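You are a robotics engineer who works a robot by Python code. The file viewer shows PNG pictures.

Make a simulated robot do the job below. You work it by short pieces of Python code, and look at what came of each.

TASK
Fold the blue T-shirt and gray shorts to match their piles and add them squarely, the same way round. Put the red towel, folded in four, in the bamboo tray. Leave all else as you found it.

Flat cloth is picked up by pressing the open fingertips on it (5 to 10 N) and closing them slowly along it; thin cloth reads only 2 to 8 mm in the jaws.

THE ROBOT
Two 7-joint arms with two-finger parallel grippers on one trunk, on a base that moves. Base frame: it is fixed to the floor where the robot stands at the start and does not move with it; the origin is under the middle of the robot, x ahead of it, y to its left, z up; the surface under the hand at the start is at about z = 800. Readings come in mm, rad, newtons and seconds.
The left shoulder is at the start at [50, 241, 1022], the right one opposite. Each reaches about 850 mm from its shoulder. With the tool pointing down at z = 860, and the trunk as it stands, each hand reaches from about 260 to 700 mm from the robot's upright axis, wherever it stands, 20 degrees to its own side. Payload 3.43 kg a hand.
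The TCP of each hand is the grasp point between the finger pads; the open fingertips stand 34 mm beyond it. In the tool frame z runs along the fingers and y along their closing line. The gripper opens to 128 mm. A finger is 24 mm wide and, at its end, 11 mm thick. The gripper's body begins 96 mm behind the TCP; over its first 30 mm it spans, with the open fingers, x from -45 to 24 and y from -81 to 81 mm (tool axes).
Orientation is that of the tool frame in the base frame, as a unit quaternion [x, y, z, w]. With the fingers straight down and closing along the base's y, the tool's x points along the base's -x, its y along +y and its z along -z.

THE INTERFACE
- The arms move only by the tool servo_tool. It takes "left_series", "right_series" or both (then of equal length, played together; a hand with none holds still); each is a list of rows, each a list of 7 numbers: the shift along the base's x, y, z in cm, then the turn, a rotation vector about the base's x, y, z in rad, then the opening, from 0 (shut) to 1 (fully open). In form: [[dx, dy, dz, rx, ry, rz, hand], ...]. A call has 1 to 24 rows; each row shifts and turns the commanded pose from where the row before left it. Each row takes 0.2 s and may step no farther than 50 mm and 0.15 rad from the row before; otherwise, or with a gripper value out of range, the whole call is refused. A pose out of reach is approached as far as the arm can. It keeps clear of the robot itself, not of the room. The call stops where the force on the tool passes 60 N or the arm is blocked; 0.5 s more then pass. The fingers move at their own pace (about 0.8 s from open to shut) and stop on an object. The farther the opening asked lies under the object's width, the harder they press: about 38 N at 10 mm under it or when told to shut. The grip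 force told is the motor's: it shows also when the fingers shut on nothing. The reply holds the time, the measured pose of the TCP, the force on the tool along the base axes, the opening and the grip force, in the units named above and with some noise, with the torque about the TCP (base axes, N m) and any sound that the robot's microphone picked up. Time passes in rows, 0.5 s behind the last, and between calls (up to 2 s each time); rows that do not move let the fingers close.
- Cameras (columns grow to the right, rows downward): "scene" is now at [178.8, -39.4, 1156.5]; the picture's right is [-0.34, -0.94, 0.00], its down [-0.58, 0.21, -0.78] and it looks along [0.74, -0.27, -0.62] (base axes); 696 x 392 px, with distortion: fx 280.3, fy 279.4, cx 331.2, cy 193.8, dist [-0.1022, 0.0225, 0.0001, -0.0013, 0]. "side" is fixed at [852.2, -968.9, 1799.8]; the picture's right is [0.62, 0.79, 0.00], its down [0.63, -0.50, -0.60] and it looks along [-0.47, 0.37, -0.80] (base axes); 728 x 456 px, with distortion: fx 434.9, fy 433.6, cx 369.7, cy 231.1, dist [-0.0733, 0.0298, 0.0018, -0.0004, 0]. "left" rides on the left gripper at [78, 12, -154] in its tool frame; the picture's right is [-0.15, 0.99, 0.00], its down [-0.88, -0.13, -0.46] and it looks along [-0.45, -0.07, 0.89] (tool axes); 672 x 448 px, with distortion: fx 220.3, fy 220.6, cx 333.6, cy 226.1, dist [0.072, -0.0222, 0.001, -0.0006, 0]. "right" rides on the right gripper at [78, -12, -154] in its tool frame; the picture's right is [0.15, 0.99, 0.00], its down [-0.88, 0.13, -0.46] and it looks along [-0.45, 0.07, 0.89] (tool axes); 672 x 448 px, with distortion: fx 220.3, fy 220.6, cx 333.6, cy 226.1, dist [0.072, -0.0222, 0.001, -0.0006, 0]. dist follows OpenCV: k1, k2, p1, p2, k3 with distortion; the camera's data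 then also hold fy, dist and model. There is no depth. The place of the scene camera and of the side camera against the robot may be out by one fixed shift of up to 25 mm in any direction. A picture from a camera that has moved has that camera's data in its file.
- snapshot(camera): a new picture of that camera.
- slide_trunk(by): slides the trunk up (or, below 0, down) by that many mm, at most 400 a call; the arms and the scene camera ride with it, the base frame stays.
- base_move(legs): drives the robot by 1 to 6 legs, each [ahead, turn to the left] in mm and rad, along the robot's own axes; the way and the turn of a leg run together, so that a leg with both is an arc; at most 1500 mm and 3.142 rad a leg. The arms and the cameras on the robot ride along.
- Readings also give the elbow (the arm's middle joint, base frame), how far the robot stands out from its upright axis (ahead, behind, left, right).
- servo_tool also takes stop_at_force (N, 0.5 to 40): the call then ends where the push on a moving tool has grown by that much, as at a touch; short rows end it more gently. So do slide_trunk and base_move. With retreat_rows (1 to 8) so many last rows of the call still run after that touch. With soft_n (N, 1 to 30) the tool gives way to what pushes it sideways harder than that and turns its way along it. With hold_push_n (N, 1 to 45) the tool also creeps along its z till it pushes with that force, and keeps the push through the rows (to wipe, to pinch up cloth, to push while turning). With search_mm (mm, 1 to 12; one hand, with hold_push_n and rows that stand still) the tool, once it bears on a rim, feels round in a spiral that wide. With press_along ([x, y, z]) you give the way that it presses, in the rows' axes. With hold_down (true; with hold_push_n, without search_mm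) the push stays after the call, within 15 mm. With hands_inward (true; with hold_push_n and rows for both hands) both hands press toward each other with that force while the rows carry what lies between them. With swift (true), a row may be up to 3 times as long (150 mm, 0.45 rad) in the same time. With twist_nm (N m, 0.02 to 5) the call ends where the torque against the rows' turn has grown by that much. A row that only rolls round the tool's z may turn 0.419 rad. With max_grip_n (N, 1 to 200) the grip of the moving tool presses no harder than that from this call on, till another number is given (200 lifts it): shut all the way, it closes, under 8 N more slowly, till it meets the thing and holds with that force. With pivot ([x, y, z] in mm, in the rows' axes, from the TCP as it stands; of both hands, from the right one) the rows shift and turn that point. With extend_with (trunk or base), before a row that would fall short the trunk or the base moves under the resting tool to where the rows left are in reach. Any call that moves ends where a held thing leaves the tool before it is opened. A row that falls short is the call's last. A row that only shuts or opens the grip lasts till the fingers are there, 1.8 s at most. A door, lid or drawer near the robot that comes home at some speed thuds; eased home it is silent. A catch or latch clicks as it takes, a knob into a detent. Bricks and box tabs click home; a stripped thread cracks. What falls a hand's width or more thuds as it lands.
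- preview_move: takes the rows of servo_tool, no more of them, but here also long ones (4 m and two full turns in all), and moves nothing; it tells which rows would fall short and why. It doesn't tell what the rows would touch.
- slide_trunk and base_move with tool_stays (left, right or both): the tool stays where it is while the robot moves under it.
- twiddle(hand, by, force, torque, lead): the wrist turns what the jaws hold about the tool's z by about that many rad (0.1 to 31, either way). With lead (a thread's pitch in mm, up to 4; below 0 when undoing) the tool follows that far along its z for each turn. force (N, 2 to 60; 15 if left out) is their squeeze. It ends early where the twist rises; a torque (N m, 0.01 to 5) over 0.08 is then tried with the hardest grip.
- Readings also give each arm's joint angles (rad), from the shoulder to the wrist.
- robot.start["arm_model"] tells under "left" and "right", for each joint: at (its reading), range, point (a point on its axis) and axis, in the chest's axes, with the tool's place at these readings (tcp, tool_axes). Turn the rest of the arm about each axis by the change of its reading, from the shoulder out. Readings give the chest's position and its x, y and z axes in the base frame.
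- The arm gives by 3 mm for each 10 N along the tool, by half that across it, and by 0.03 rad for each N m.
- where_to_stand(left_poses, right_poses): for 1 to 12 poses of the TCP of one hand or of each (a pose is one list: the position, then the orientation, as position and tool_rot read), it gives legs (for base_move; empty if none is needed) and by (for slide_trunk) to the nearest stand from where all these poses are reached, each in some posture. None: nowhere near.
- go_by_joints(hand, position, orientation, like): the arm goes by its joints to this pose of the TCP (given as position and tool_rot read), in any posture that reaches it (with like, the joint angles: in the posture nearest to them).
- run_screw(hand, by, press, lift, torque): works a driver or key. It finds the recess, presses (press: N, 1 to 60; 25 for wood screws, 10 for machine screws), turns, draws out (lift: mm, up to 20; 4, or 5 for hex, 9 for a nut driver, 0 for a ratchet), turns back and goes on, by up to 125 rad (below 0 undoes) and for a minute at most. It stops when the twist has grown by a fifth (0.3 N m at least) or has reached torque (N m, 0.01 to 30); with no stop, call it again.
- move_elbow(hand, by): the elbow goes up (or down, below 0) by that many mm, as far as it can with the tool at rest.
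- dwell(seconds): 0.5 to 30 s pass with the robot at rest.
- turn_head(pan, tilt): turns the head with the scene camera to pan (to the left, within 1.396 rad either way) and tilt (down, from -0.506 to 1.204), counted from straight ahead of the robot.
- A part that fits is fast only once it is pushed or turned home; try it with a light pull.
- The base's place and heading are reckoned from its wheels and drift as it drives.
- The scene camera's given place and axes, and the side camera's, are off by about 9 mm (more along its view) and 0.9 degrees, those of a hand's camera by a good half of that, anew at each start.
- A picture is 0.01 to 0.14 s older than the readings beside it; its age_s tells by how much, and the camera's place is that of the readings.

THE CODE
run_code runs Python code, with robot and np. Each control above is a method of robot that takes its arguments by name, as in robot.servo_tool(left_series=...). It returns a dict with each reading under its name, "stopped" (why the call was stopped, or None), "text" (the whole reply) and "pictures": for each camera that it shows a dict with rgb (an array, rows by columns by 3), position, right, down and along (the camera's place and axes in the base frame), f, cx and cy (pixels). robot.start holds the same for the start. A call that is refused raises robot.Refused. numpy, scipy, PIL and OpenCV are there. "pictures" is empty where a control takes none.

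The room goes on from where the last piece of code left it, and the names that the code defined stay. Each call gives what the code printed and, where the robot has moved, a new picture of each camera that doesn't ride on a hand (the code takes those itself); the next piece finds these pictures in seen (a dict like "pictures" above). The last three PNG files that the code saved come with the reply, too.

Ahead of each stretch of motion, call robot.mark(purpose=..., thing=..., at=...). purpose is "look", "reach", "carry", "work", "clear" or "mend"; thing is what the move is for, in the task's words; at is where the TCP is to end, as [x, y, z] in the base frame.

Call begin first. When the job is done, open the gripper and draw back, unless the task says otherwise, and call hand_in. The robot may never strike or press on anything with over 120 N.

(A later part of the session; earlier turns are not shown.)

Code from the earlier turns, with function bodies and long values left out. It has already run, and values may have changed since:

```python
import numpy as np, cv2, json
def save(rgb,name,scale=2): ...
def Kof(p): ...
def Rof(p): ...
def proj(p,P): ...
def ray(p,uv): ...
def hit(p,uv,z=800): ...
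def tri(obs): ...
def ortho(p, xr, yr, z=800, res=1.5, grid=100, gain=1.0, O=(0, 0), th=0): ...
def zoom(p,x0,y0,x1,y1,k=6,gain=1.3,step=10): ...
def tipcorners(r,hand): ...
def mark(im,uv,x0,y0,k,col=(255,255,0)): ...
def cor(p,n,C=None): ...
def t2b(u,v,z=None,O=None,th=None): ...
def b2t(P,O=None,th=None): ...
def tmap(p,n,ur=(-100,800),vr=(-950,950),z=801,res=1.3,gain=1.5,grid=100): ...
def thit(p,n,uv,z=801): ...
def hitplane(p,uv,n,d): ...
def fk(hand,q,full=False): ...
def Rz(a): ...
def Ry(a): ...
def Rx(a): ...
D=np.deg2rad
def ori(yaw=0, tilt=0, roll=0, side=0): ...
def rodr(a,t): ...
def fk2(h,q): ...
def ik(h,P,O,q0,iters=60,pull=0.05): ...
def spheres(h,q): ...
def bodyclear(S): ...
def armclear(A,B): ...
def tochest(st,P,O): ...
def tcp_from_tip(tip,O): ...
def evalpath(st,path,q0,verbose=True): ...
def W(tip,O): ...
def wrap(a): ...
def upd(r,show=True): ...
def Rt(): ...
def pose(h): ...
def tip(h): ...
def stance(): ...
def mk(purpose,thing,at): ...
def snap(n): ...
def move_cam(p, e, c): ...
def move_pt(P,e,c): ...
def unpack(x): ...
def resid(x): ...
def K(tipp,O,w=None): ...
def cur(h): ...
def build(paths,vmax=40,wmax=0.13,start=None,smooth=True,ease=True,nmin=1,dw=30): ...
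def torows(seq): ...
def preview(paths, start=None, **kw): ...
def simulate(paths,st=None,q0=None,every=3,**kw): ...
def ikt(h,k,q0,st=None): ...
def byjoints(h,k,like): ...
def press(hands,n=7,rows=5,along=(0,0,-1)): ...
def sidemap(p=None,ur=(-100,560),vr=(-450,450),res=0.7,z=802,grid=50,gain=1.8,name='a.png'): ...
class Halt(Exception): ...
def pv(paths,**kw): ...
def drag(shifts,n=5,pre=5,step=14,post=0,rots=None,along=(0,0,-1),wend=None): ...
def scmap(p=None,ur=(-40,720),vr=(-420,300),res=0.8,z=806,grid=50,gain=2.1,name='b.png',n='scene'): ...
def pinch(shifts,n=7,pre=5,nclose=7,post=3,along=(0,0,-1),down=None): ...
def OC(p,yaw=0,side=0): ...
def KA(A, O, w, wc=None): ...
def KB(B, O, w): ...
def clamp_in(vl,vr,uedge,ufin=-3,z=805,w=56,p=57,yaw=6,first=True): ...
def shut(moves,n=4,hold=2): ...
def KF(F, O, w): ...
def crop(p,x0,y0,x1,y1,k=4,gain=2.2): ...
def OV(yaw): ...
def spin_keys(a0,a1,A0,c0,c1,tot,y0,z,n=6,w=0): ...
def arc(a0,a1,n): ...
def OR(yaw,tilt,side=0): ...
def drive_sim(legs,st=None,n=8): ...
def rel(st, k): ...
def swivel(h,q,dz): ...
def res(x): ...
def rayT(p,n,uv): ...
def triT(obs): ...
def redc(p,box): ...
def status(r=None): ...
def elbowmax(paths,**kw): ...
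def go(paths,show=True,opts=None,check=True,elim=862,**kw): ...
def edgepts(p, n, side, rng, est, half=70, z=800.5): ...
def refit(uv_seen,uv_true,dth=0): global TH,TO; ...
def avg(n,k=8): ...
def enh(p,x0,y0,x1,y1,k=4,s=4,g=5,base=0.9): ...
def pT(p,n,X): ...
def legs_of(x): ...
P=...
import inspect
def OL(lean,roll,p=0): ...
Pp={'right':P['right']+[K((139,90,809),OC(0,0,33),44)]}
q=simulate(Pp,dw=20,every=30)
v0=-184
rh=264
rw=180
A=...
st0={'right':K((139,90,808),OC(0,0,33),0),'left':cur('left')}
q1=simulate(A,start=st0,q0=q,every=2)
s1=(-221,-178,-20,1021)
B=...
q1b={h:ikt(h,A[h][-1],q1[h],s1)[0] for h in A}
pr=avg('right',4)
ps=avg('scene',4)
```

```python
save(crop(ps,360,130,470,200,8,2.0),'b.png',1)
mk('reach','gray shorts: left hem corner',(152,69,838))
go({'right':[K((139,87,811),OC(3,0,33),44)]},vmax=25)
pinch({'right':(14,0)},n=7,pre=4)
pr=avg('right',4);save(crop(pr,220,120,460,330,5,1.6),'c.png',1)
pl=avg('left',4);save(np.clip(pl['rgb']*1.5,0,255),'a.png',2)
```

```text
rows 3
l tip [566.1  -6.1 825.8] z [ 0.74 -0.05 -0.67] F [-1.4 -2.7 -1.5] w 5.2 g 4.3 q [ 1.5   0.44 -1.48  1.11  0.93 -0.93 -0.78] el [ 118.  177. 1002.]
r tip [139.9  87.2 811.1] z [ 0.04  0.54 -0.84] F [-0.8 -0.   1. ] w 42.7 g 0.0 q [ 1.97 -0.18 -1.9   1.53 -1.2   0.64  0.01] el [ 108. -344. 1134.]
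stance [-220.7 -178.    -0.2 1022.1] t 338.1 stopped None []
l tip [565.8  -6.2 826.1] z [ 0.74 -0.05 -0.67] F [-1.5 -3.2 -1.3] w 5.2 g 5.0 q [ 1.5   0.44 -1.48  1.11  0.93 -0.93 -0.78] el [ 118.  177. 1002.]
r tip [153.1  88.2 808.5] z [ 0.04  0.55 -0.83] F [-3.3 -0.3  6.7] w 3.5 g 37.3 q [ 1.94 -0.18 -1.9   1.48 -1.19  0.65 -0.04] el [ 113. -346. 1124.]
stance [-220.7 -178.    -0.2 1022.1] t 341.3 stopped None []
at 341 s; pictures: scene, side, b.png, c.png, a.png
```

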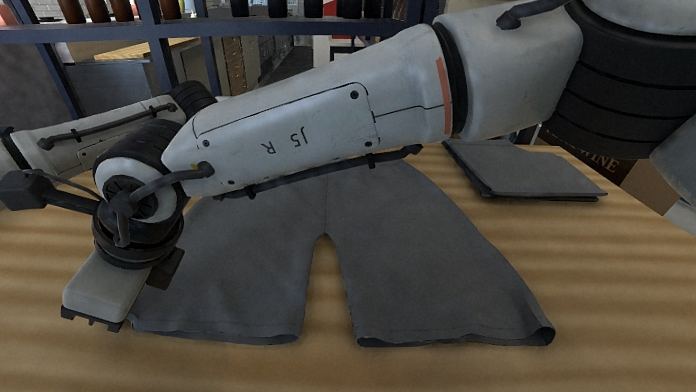

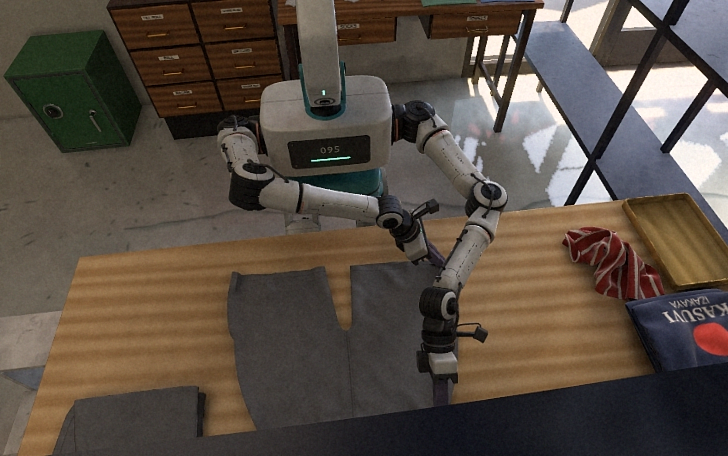

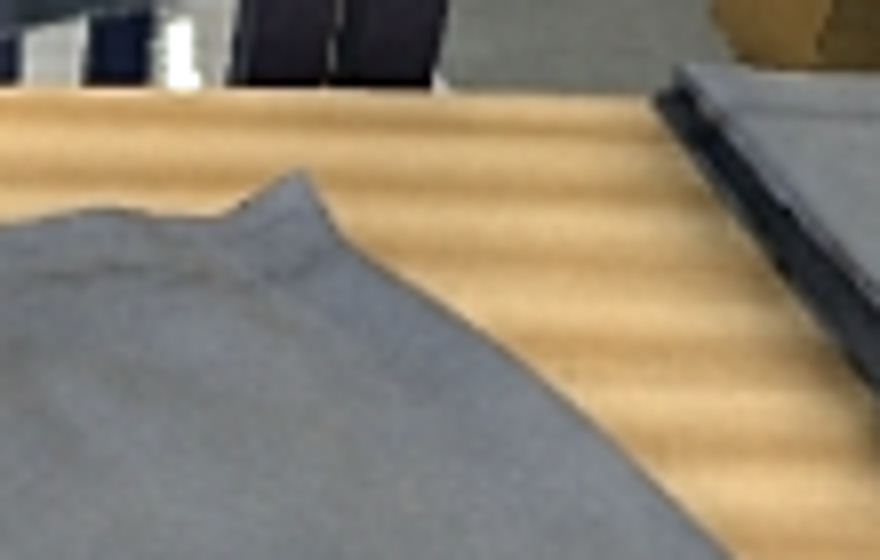

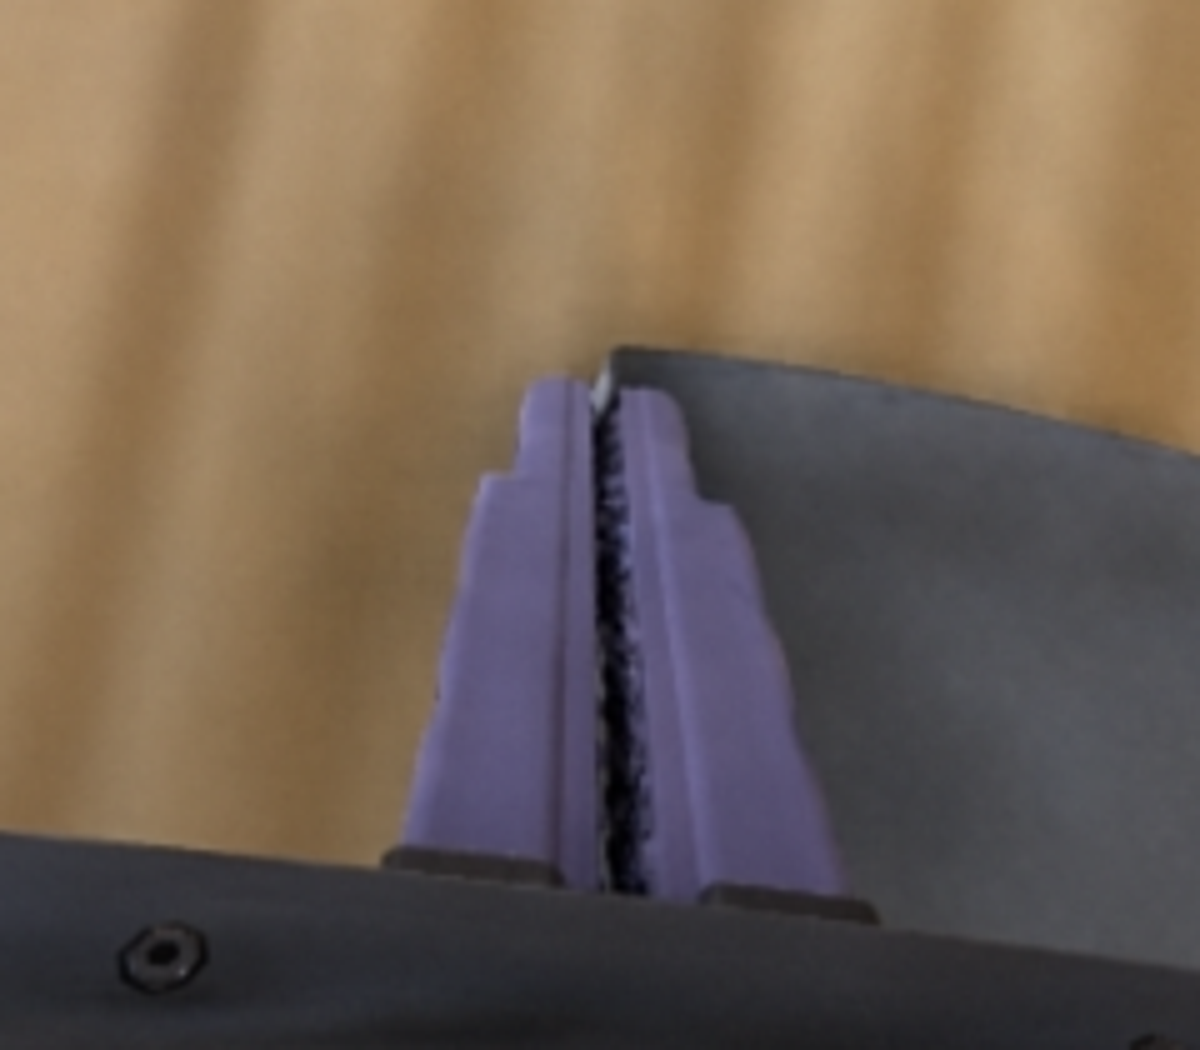

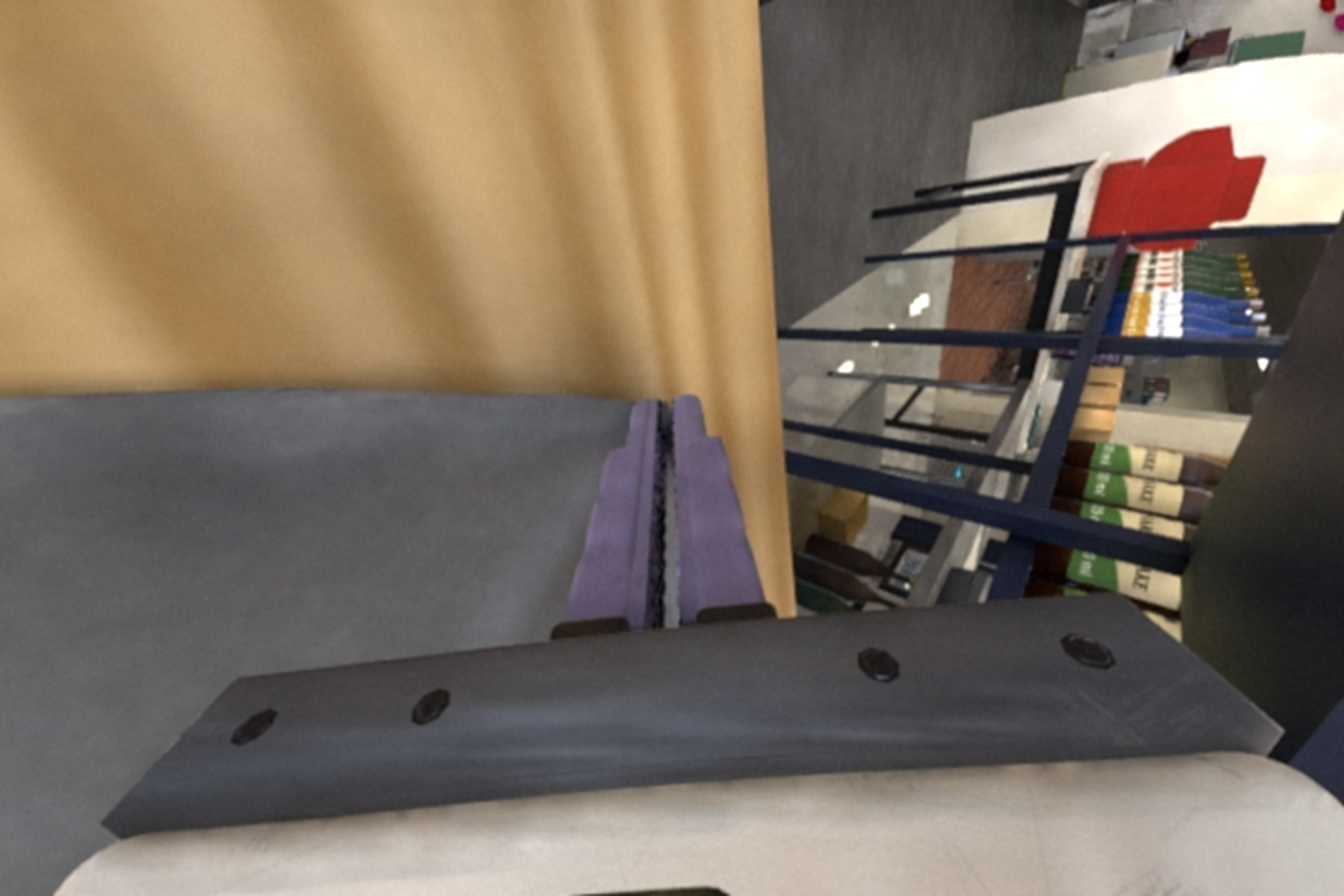

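```python
v0=-184;rh=266;rw=180
A={'right':[K((153,v0+0.86*rh,806+0.24*rh),OL(34,14,3),0),K((152,v0+0.6*rh,803+0.52*rh),OL(35,38,2),0),K((151,v0+0.25*rh,803+0.84*rh),OL(34,70),0),K((150,v0-0.02*rh,803+0.96*rh),OL(30,95),0)],
   'left':[K((566,v0+0.86*rw,812+0.24*rw),ori(-6,50,102),0),K((565,v0+0.6*rw,803+0.54*rw),ori(-9,52,120),0),K((565,v0+0.25*rw,803+0.84*rw),ori(-13,55,148),0),K((565,v0-0.02*rw,803+0.96*rw),ori(-17,57,168),0)]}
print([np.linalg.norm(a[0]-b[0]).round() for a,b in zip(A['right'],A['left'])],np.linalg.norm(tip('left')-tip('right')))
mk('work','gray shorts: fold in half lengthwise',(150,-206,1088))
go(A,vmax=32)
ps=avg('scene',3);pd=avg('side',3)
save(crop(pd,150,150,520,456,3,1.8),'a.png',1)
pl=avg('left',3);save(np.clip(pl['rgb']*1.3,0,255),'b.png',1.5)
pr=avg('right',3);save(np.clip(pr['rgb']*1.3,0,255),'c.png',1.5)
```

```text
[np.float64(420.0), np.float64(418.0), np.float64(421.0), np.float64(423.0)] 423.7083483188912
rows 15
l tip [ 561.1 -190.3  977. ] z [ 0.79 -0.24 -0.56] F [-12.6  -2.7  -0.7] w 4.9 g 3.8 q [ 1.79  0.13 -1.6   0.95  1.16 -0.87 -2.21] el [ 132.   82. 1088.]
r tip [ 154.3 -190.5 1055.1] z [ 0.01  0.51 -0.86] F [11.8  2.1 -2.2] w 3.1 g 38.1 q [ 2.5   0.59 -1.89  1.72 -0.53  1.24  1.11] el [  -8. -577. 1233.]
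stance [-220.7 -178.    -0.2 1021.6] t 344.7 stopped None []
at 346 s; pictures: scene, side, a.png, b.png, c.png
```

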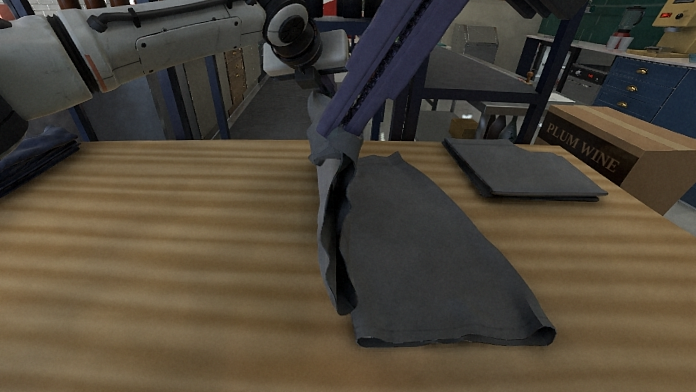

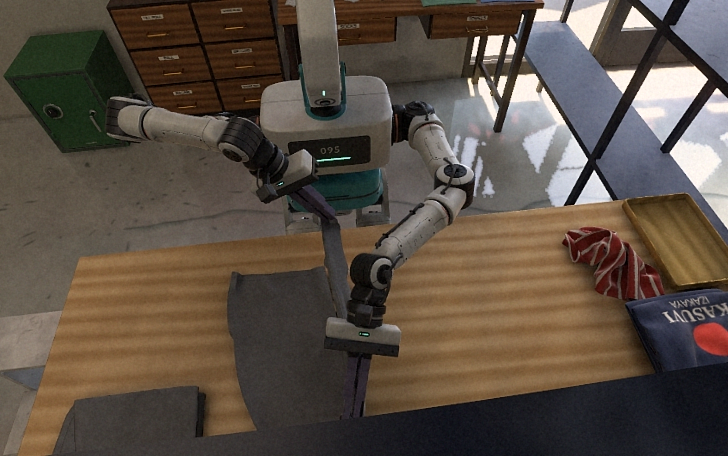

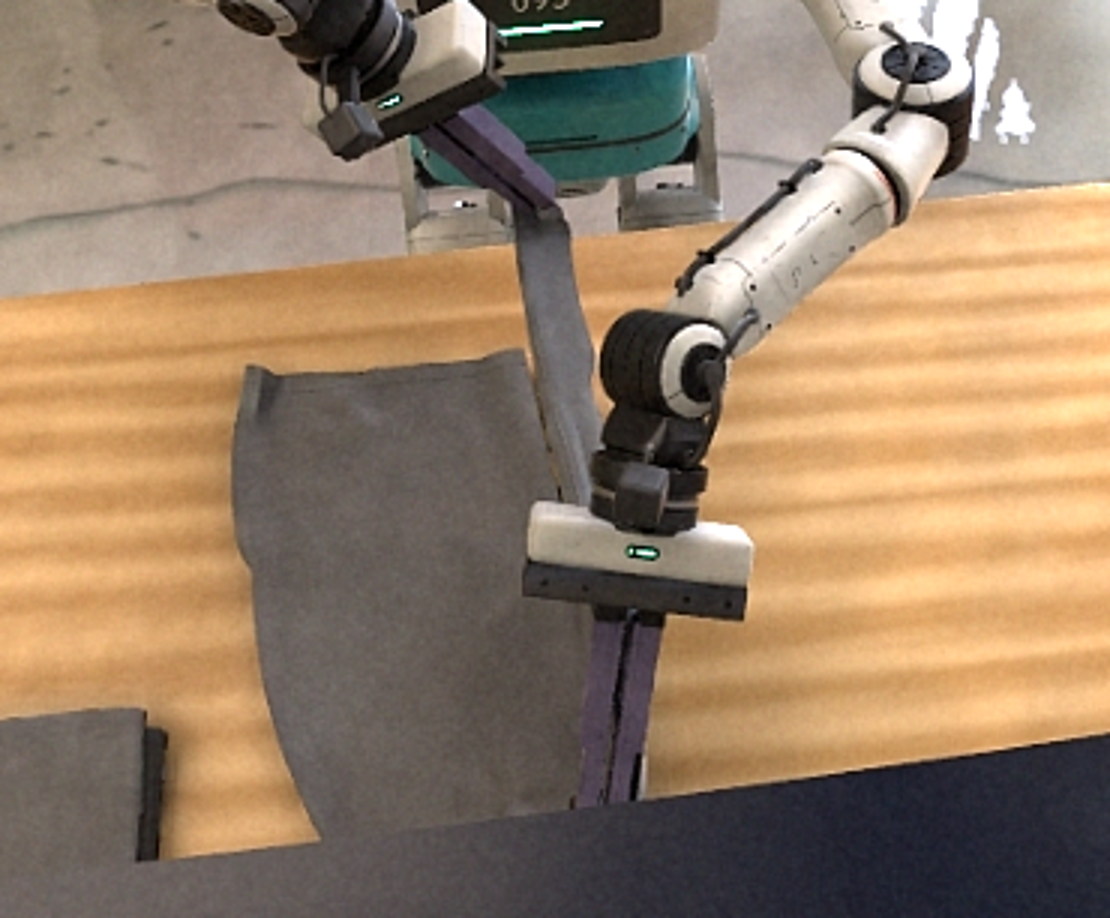

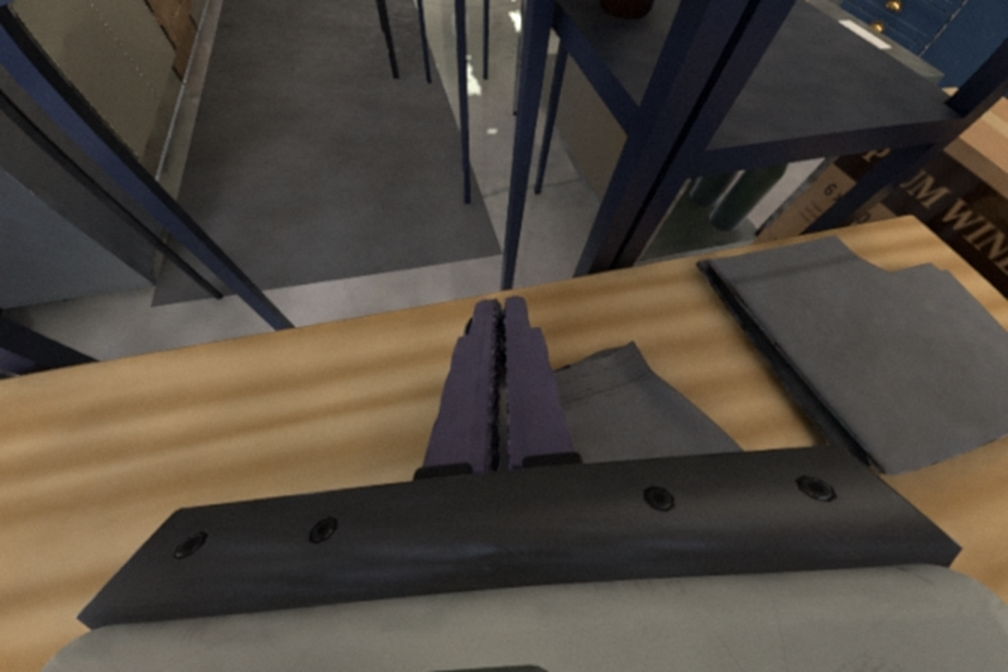

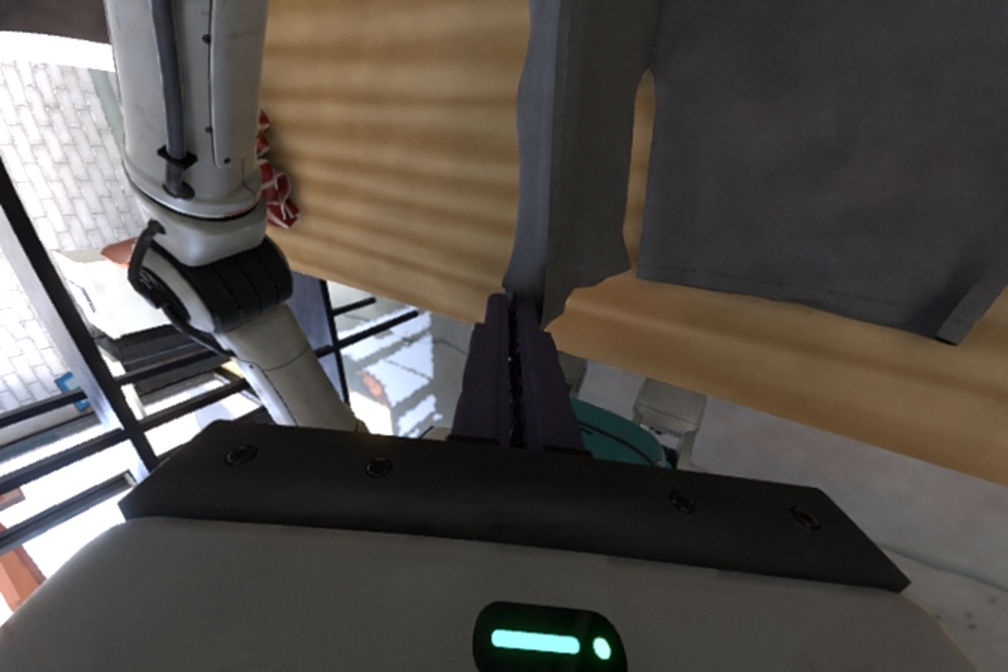

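```python
print(triT([(ps,'scene',(345,315)),(pr,'right',(629/1.5,268/1.5))]))
print('right leg inner corner',triT([(ps,'scene',(356,343)),(pr,'right',(638/1.5,278/1.5))]))
print('right leg outer corner',triT([(ps,'scene',(554,333)),(pr,'right',(955/1.5,343/1.5))]))
print('waist corner',triT([(ps,'scene',(397.5,151.5)),(pl,'left',(633/1.5,343/1.5))]))
save(crop(ps,270,80,450,360,4,2.2),'a.png',1);save(crop(pr,300,0,480,240,4,2.0),'b.png',1)
```

```text
(array([ 145. , -212.8,  836.2]), [3.7, 3.7])
right leg inner corner (array([ 127.7, -223.4,  805.5]), [0.3, 0.3])
right leg outer corner (array([ 123.9, -462.7,  821.1]), [0.1, 0.1])
waist corner (array([ 587. , -356.9,  823.6]), [0.7, 0.7])
at 346 s; pictures: a.png, b.png
```

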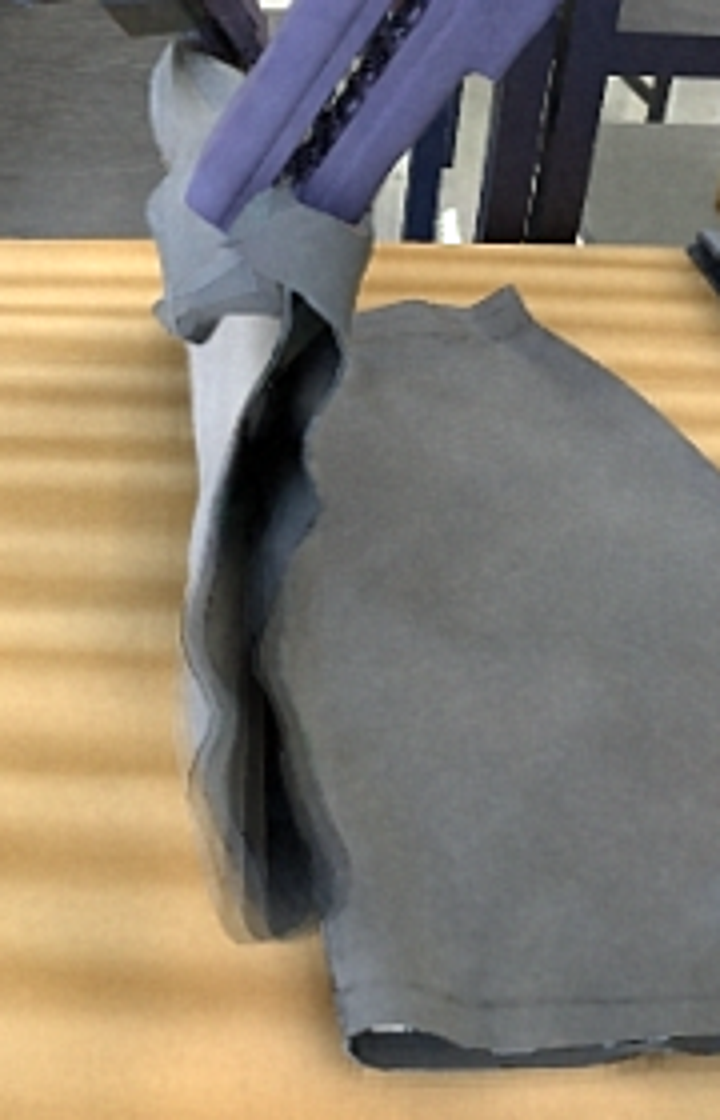

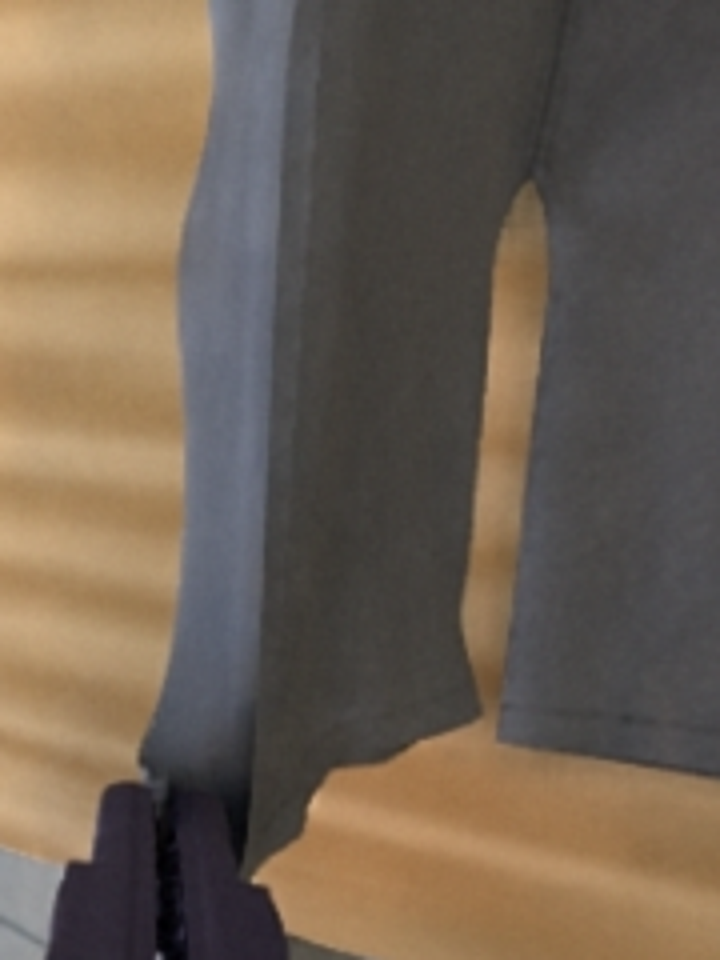

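```python
B1={'right':[K((163,-226,1039),OL(26,108),0),K((162,-262,1017),OL(22,120),0)],
    'left':[K((562,-213,970),ori(-18,57,176),0),K((562,-236,957),ori(-20,57,186),0)]}
mk('work','gray shorts: fold in half lengthwise',(147,-450,852))
go(B1,vmax=25)
r=robot.base_move(legs=[[0,float(D(-20))]],tool_stays='both');upd(r)
ps=avg('scene',3);pd=avg('side',3);pr=avg('right',3)
save(crop(pd,150,150,520,456,3,1.8),'a.png',1);save(np.clip(ps['rgb']*1.8,0,255),'b.png',2);save(np.clip(pr['rgb']*1.5,0,255),'c.png',1.5)
```

```text
rows 5
l tip [ 560.9 -238.4  957.2] z [ 0.79 -0.29 -0.54] F [-15.6  -4.8   0.4] w 3.5 g 37.9 q [ 1.76  0.03 -1.64  0.87  1.16 -0.79 -2.52] el [ 134.   51. 1078.]
r tip [ 163.3 -259.9 1017.9] z [ 0.    0.38 -0.92] F [14.8  3.7 -2.1] w 3.1 g 38.2 q [ 2.6   0.65 -2.09  1.76 -0.55  1.31  1.42] el [ -30. -592. 1236.]
stance [-220.7 -178.    -0.2 1021.5] t 348.1 stopped None []
l tip [ 559.3 -238.2  956.8] z [ 0.79 -0.3  -0.54] F [-17.6  -6.6   0.6] w 3.5 g 38.1 q [ 1.85  0.65 -1.74  1.44  0.98 -0.94 -2.21] el [ 203.  106. 1089.]
r tip [ 162.7 -261.  1017.8] z [ 0.    0.38 -0.92] F [14.   2.4 -1.7] w 3.1 g 38.3 q [ 2.38  0.24 -1.9   1.41 -0.48  1.36  1.2 ] el [ -75. -547. 1238.]
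stance [-221.8 -175.1  -20.3 1021.2] t 351.9 stopped None []
at 352 s; pictures: scene, side, a.png, b.png, c.png
```

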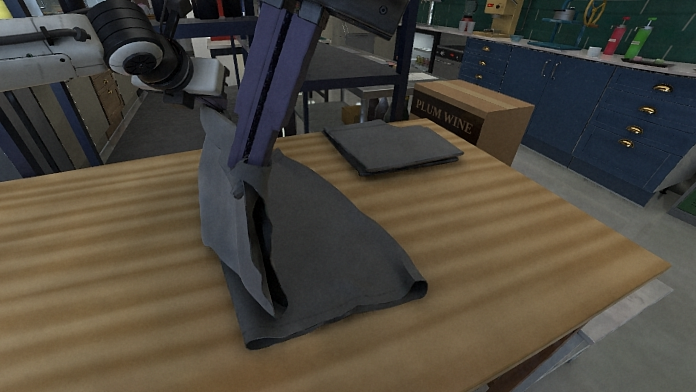

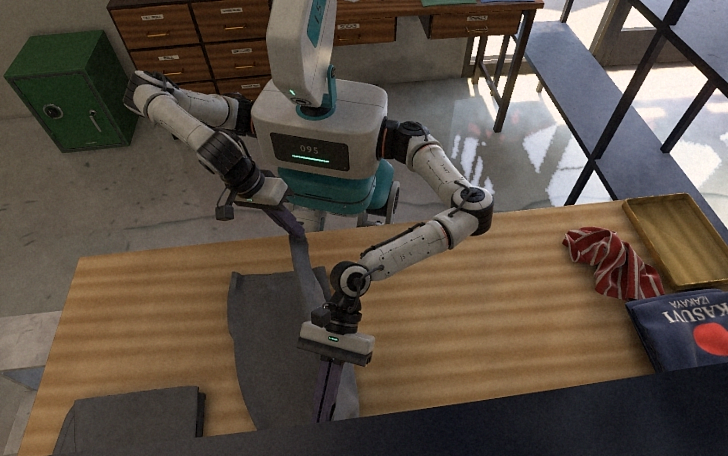

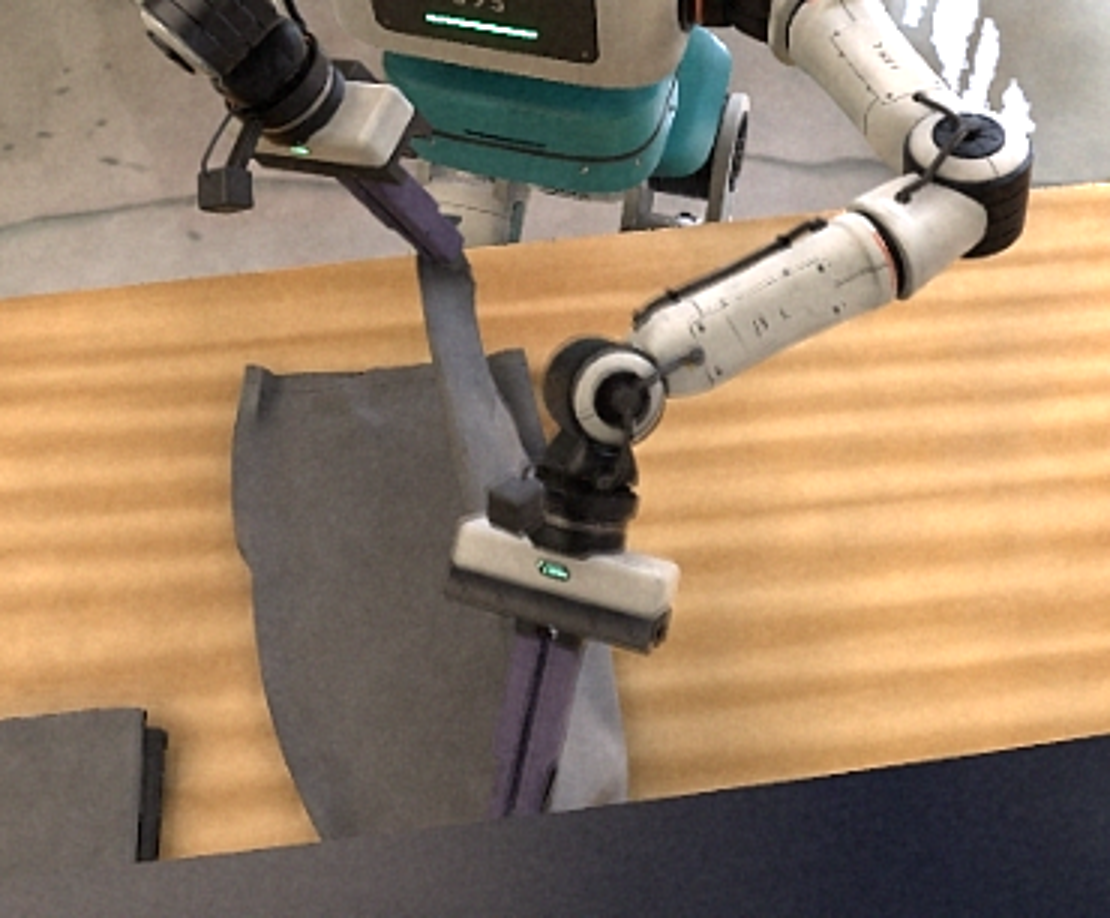

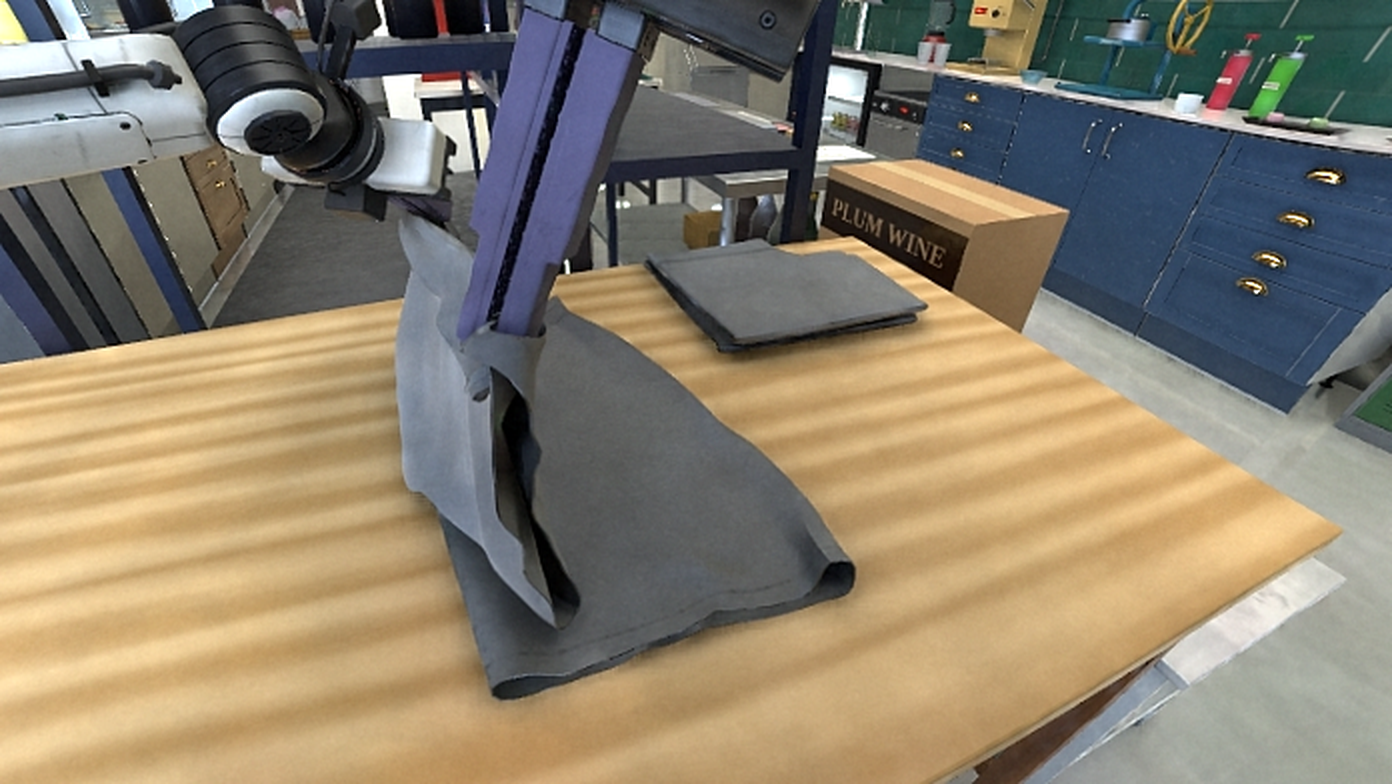

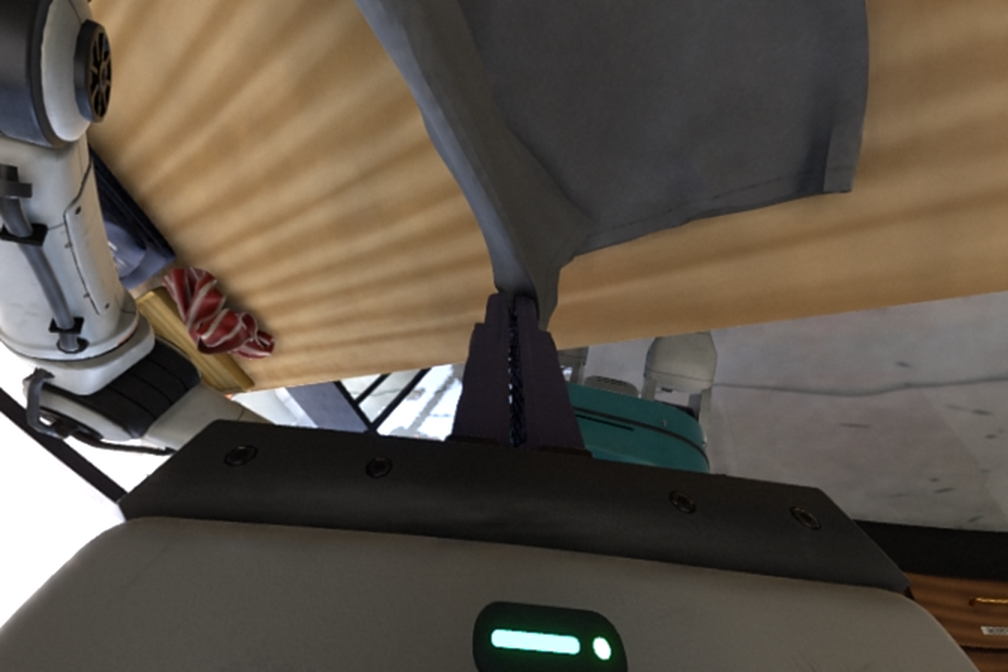

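```python
print(triT([(ps,'scene',(280,313)),(pr,'right',(592/1.5,228/1.5))]))
print(thit(ps,'scene',[(278,314),(289,305),(247,346),(427,287),(204,245),(278,149)],z=806))
print(thit(ps,'scene',[(278,314),(289,305)],z=820))
print('right leg outer corner',triT([(ps,'scene',(426,285)),(pr,'right',(851/1.5,191/1.5))]))
save(crop(ps,170,90,350,360,4,2.2),'a.png',1);save(crop(pr,240,0,460,240,4,2.0),'b.png',1)
pl=avg('left',3);save(np.clip(pl['rgb']*1.4,0,255),'c.png',1.5)
```

```text
(array([ 155.1, -270.4,  813.3]), [3.5, 3.5])
[[ 160.44558861 -264.61301147  806.        ]
 [ 168.67130503 -280.91304275  806.        ]
 [ 130.95041572 -221.65546821  806.        ]
 [ 130.48498075 -468.76667345  806.        ]
 [ 318.32127342 -175.02905783  806.        ]
 [ 618.1835646  -356.14387227  806.        ]]
[[ 151.76833595 -264.31817665  820.        ]
 [ 159.64360308 -279.9237597   820.        ]]
right leg outer corner (array([ 124.4, -459.7,  823.2]), [1.3, 1.3])
at 353 s; pictures: a.png, b.png, c.png
```

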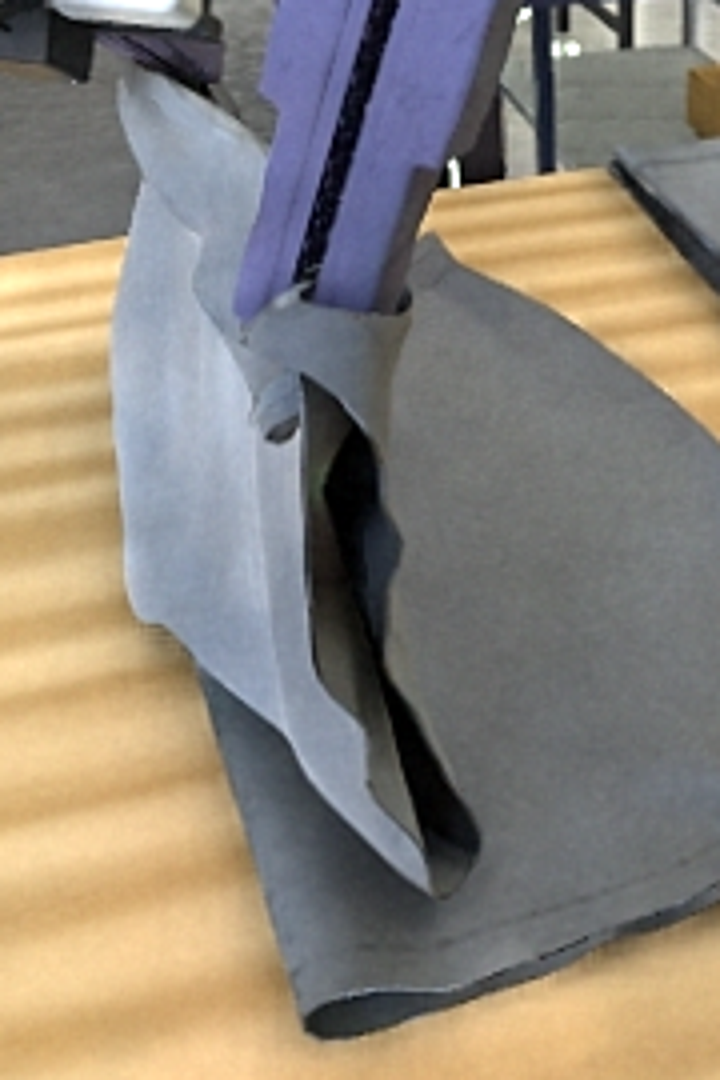

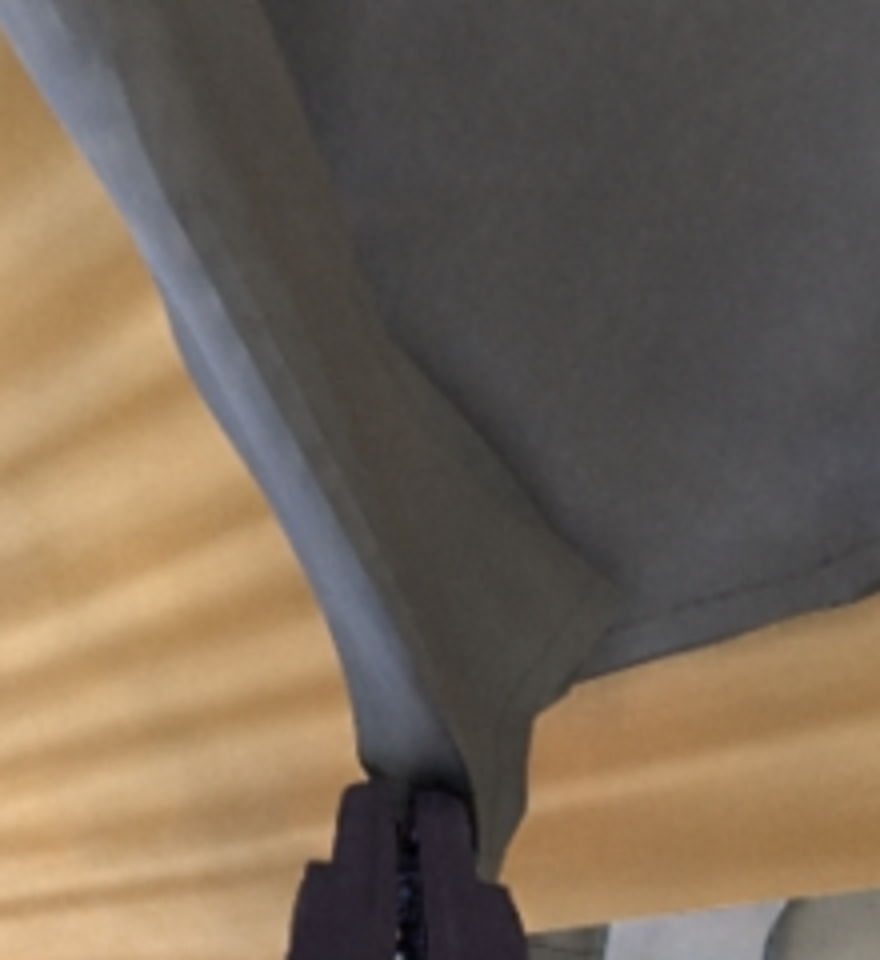

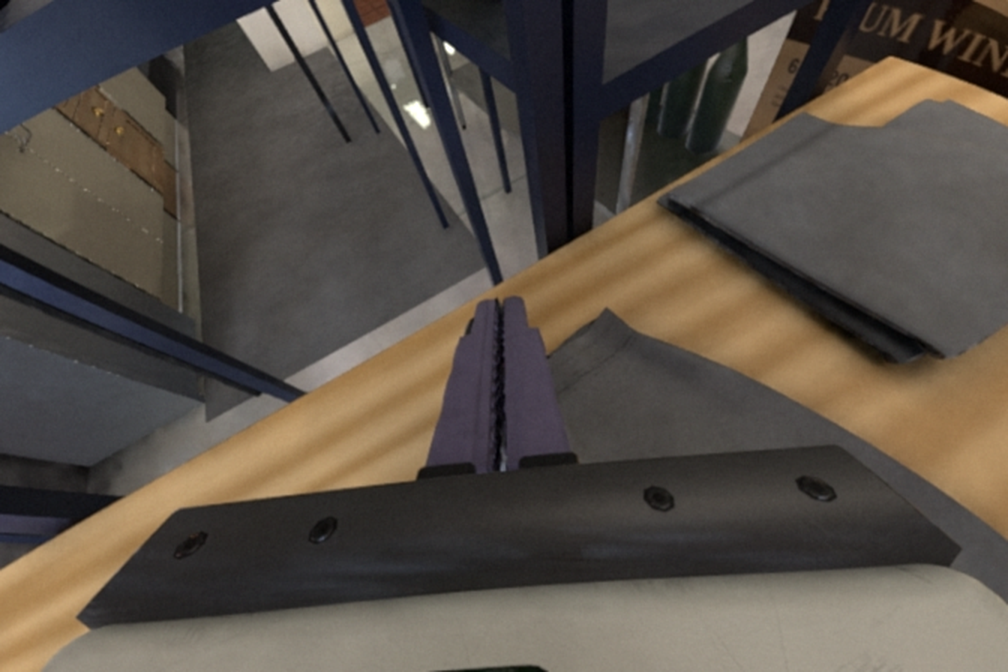

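```python
M={'right':[K((168,-243,1036),OL(16,112,14),0),K((160,-208,1046),OL(12,100,28),0)]}
simulate(M,every=2)
mk('mend','gray shorts: line up the legs',(144,-215,1075))
go(M,vmax=18,wmax=0.09)
robot.dwell(seconds=0.8)
ps=avg('scene',3);pr=avg('right',3)
save(crop(ps,150,60,450,380,3,2.2),'a.png',1);save(np.clip(pr['rgb']*1.7,0,255),'c.png',1.5)
```

```text
0 l e=0/0.00 q=[ 1.8  0.6 -1.7  1.4  1.  -0.9 -2.2] el=[ 203.  108. 1089.] body=170 | r e=0/0.00 q=[ 2.4  0.3 -1.9  1.4 -0.5  1.4  1.2] el=[ -72. -549. 1233.] body=108 arms=139
2 l e=0/0.00 q=[ 1.8  0.6 -1.7  1.4  1.  -0.9 -2.2] el=[ 203.  108. 1089.] body=170 | r e=0/0.00 q=[ 2.4  0.3 -1.8  1.5 -0.7  1.3  1.2] el=[ -79. -548. 1240.] body=108 arms=149
4 l e=0/0.00 q=[ 1.8  0.6 -1.7  1.4  1.  -0.9 -2.2] el=[ 203.  108. 1089.] body=170 | r e=0/0.00 q=[ 2.4  0.3 -1.7  1.6 -0.8  1.3  1.3] el=[ -90. -543. 1251.] body=92 arms=148
6 l e=0/0.00 q=[ 1.8  0.6 -1.7  1.4  1.  -0.9 -2.2] el=[ 203.  108. 1089.] body=170 | r e=0/0.00 q=[ 2.5  0.2 -1.6  1.7 -1.   1.2  1.3] el=[ -97. -535. 1260.] body=44 arms=144
7 l e=0/0.00 q=[ 1.8  0.6 -1.7  1.4  1.  -0.9 -2.2] el=[ 203.  108. 1089.] body=170 | r e=0/0.00 q=[ 2.5  0.2 -1.6  1.8 -1.1  1.2  1.3] el=[ -97. -533. 1260.] body=31 arms=143
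rows 9
l tip [ 556.7 -239.9  958.2] z [ 0.78 -0.3  -0.54] F [-6.  -3.1 -1.1] w 3.5 g 37.9 q [ 1.85  0.65 -1.73  1.45  0.98 -0.95 -2.21] el [ 202.  105. 1090.]
r tip [ 161.1 -208.4 1045.7] z [ 0.47  0.21 -0.86] F [ 5.4 -0.1 -2.7] w 3.1 g 38.0 q [ 2.67  0.2  -1.83  1.76 -0.84  1.02  1.23] el [-138. -511. 1293.]
stance [-221.8 -175.1  -20.3 1021.2] t 355.2 stopped None []
at 356 s; pictures: scene, side, a.png, c.png
```

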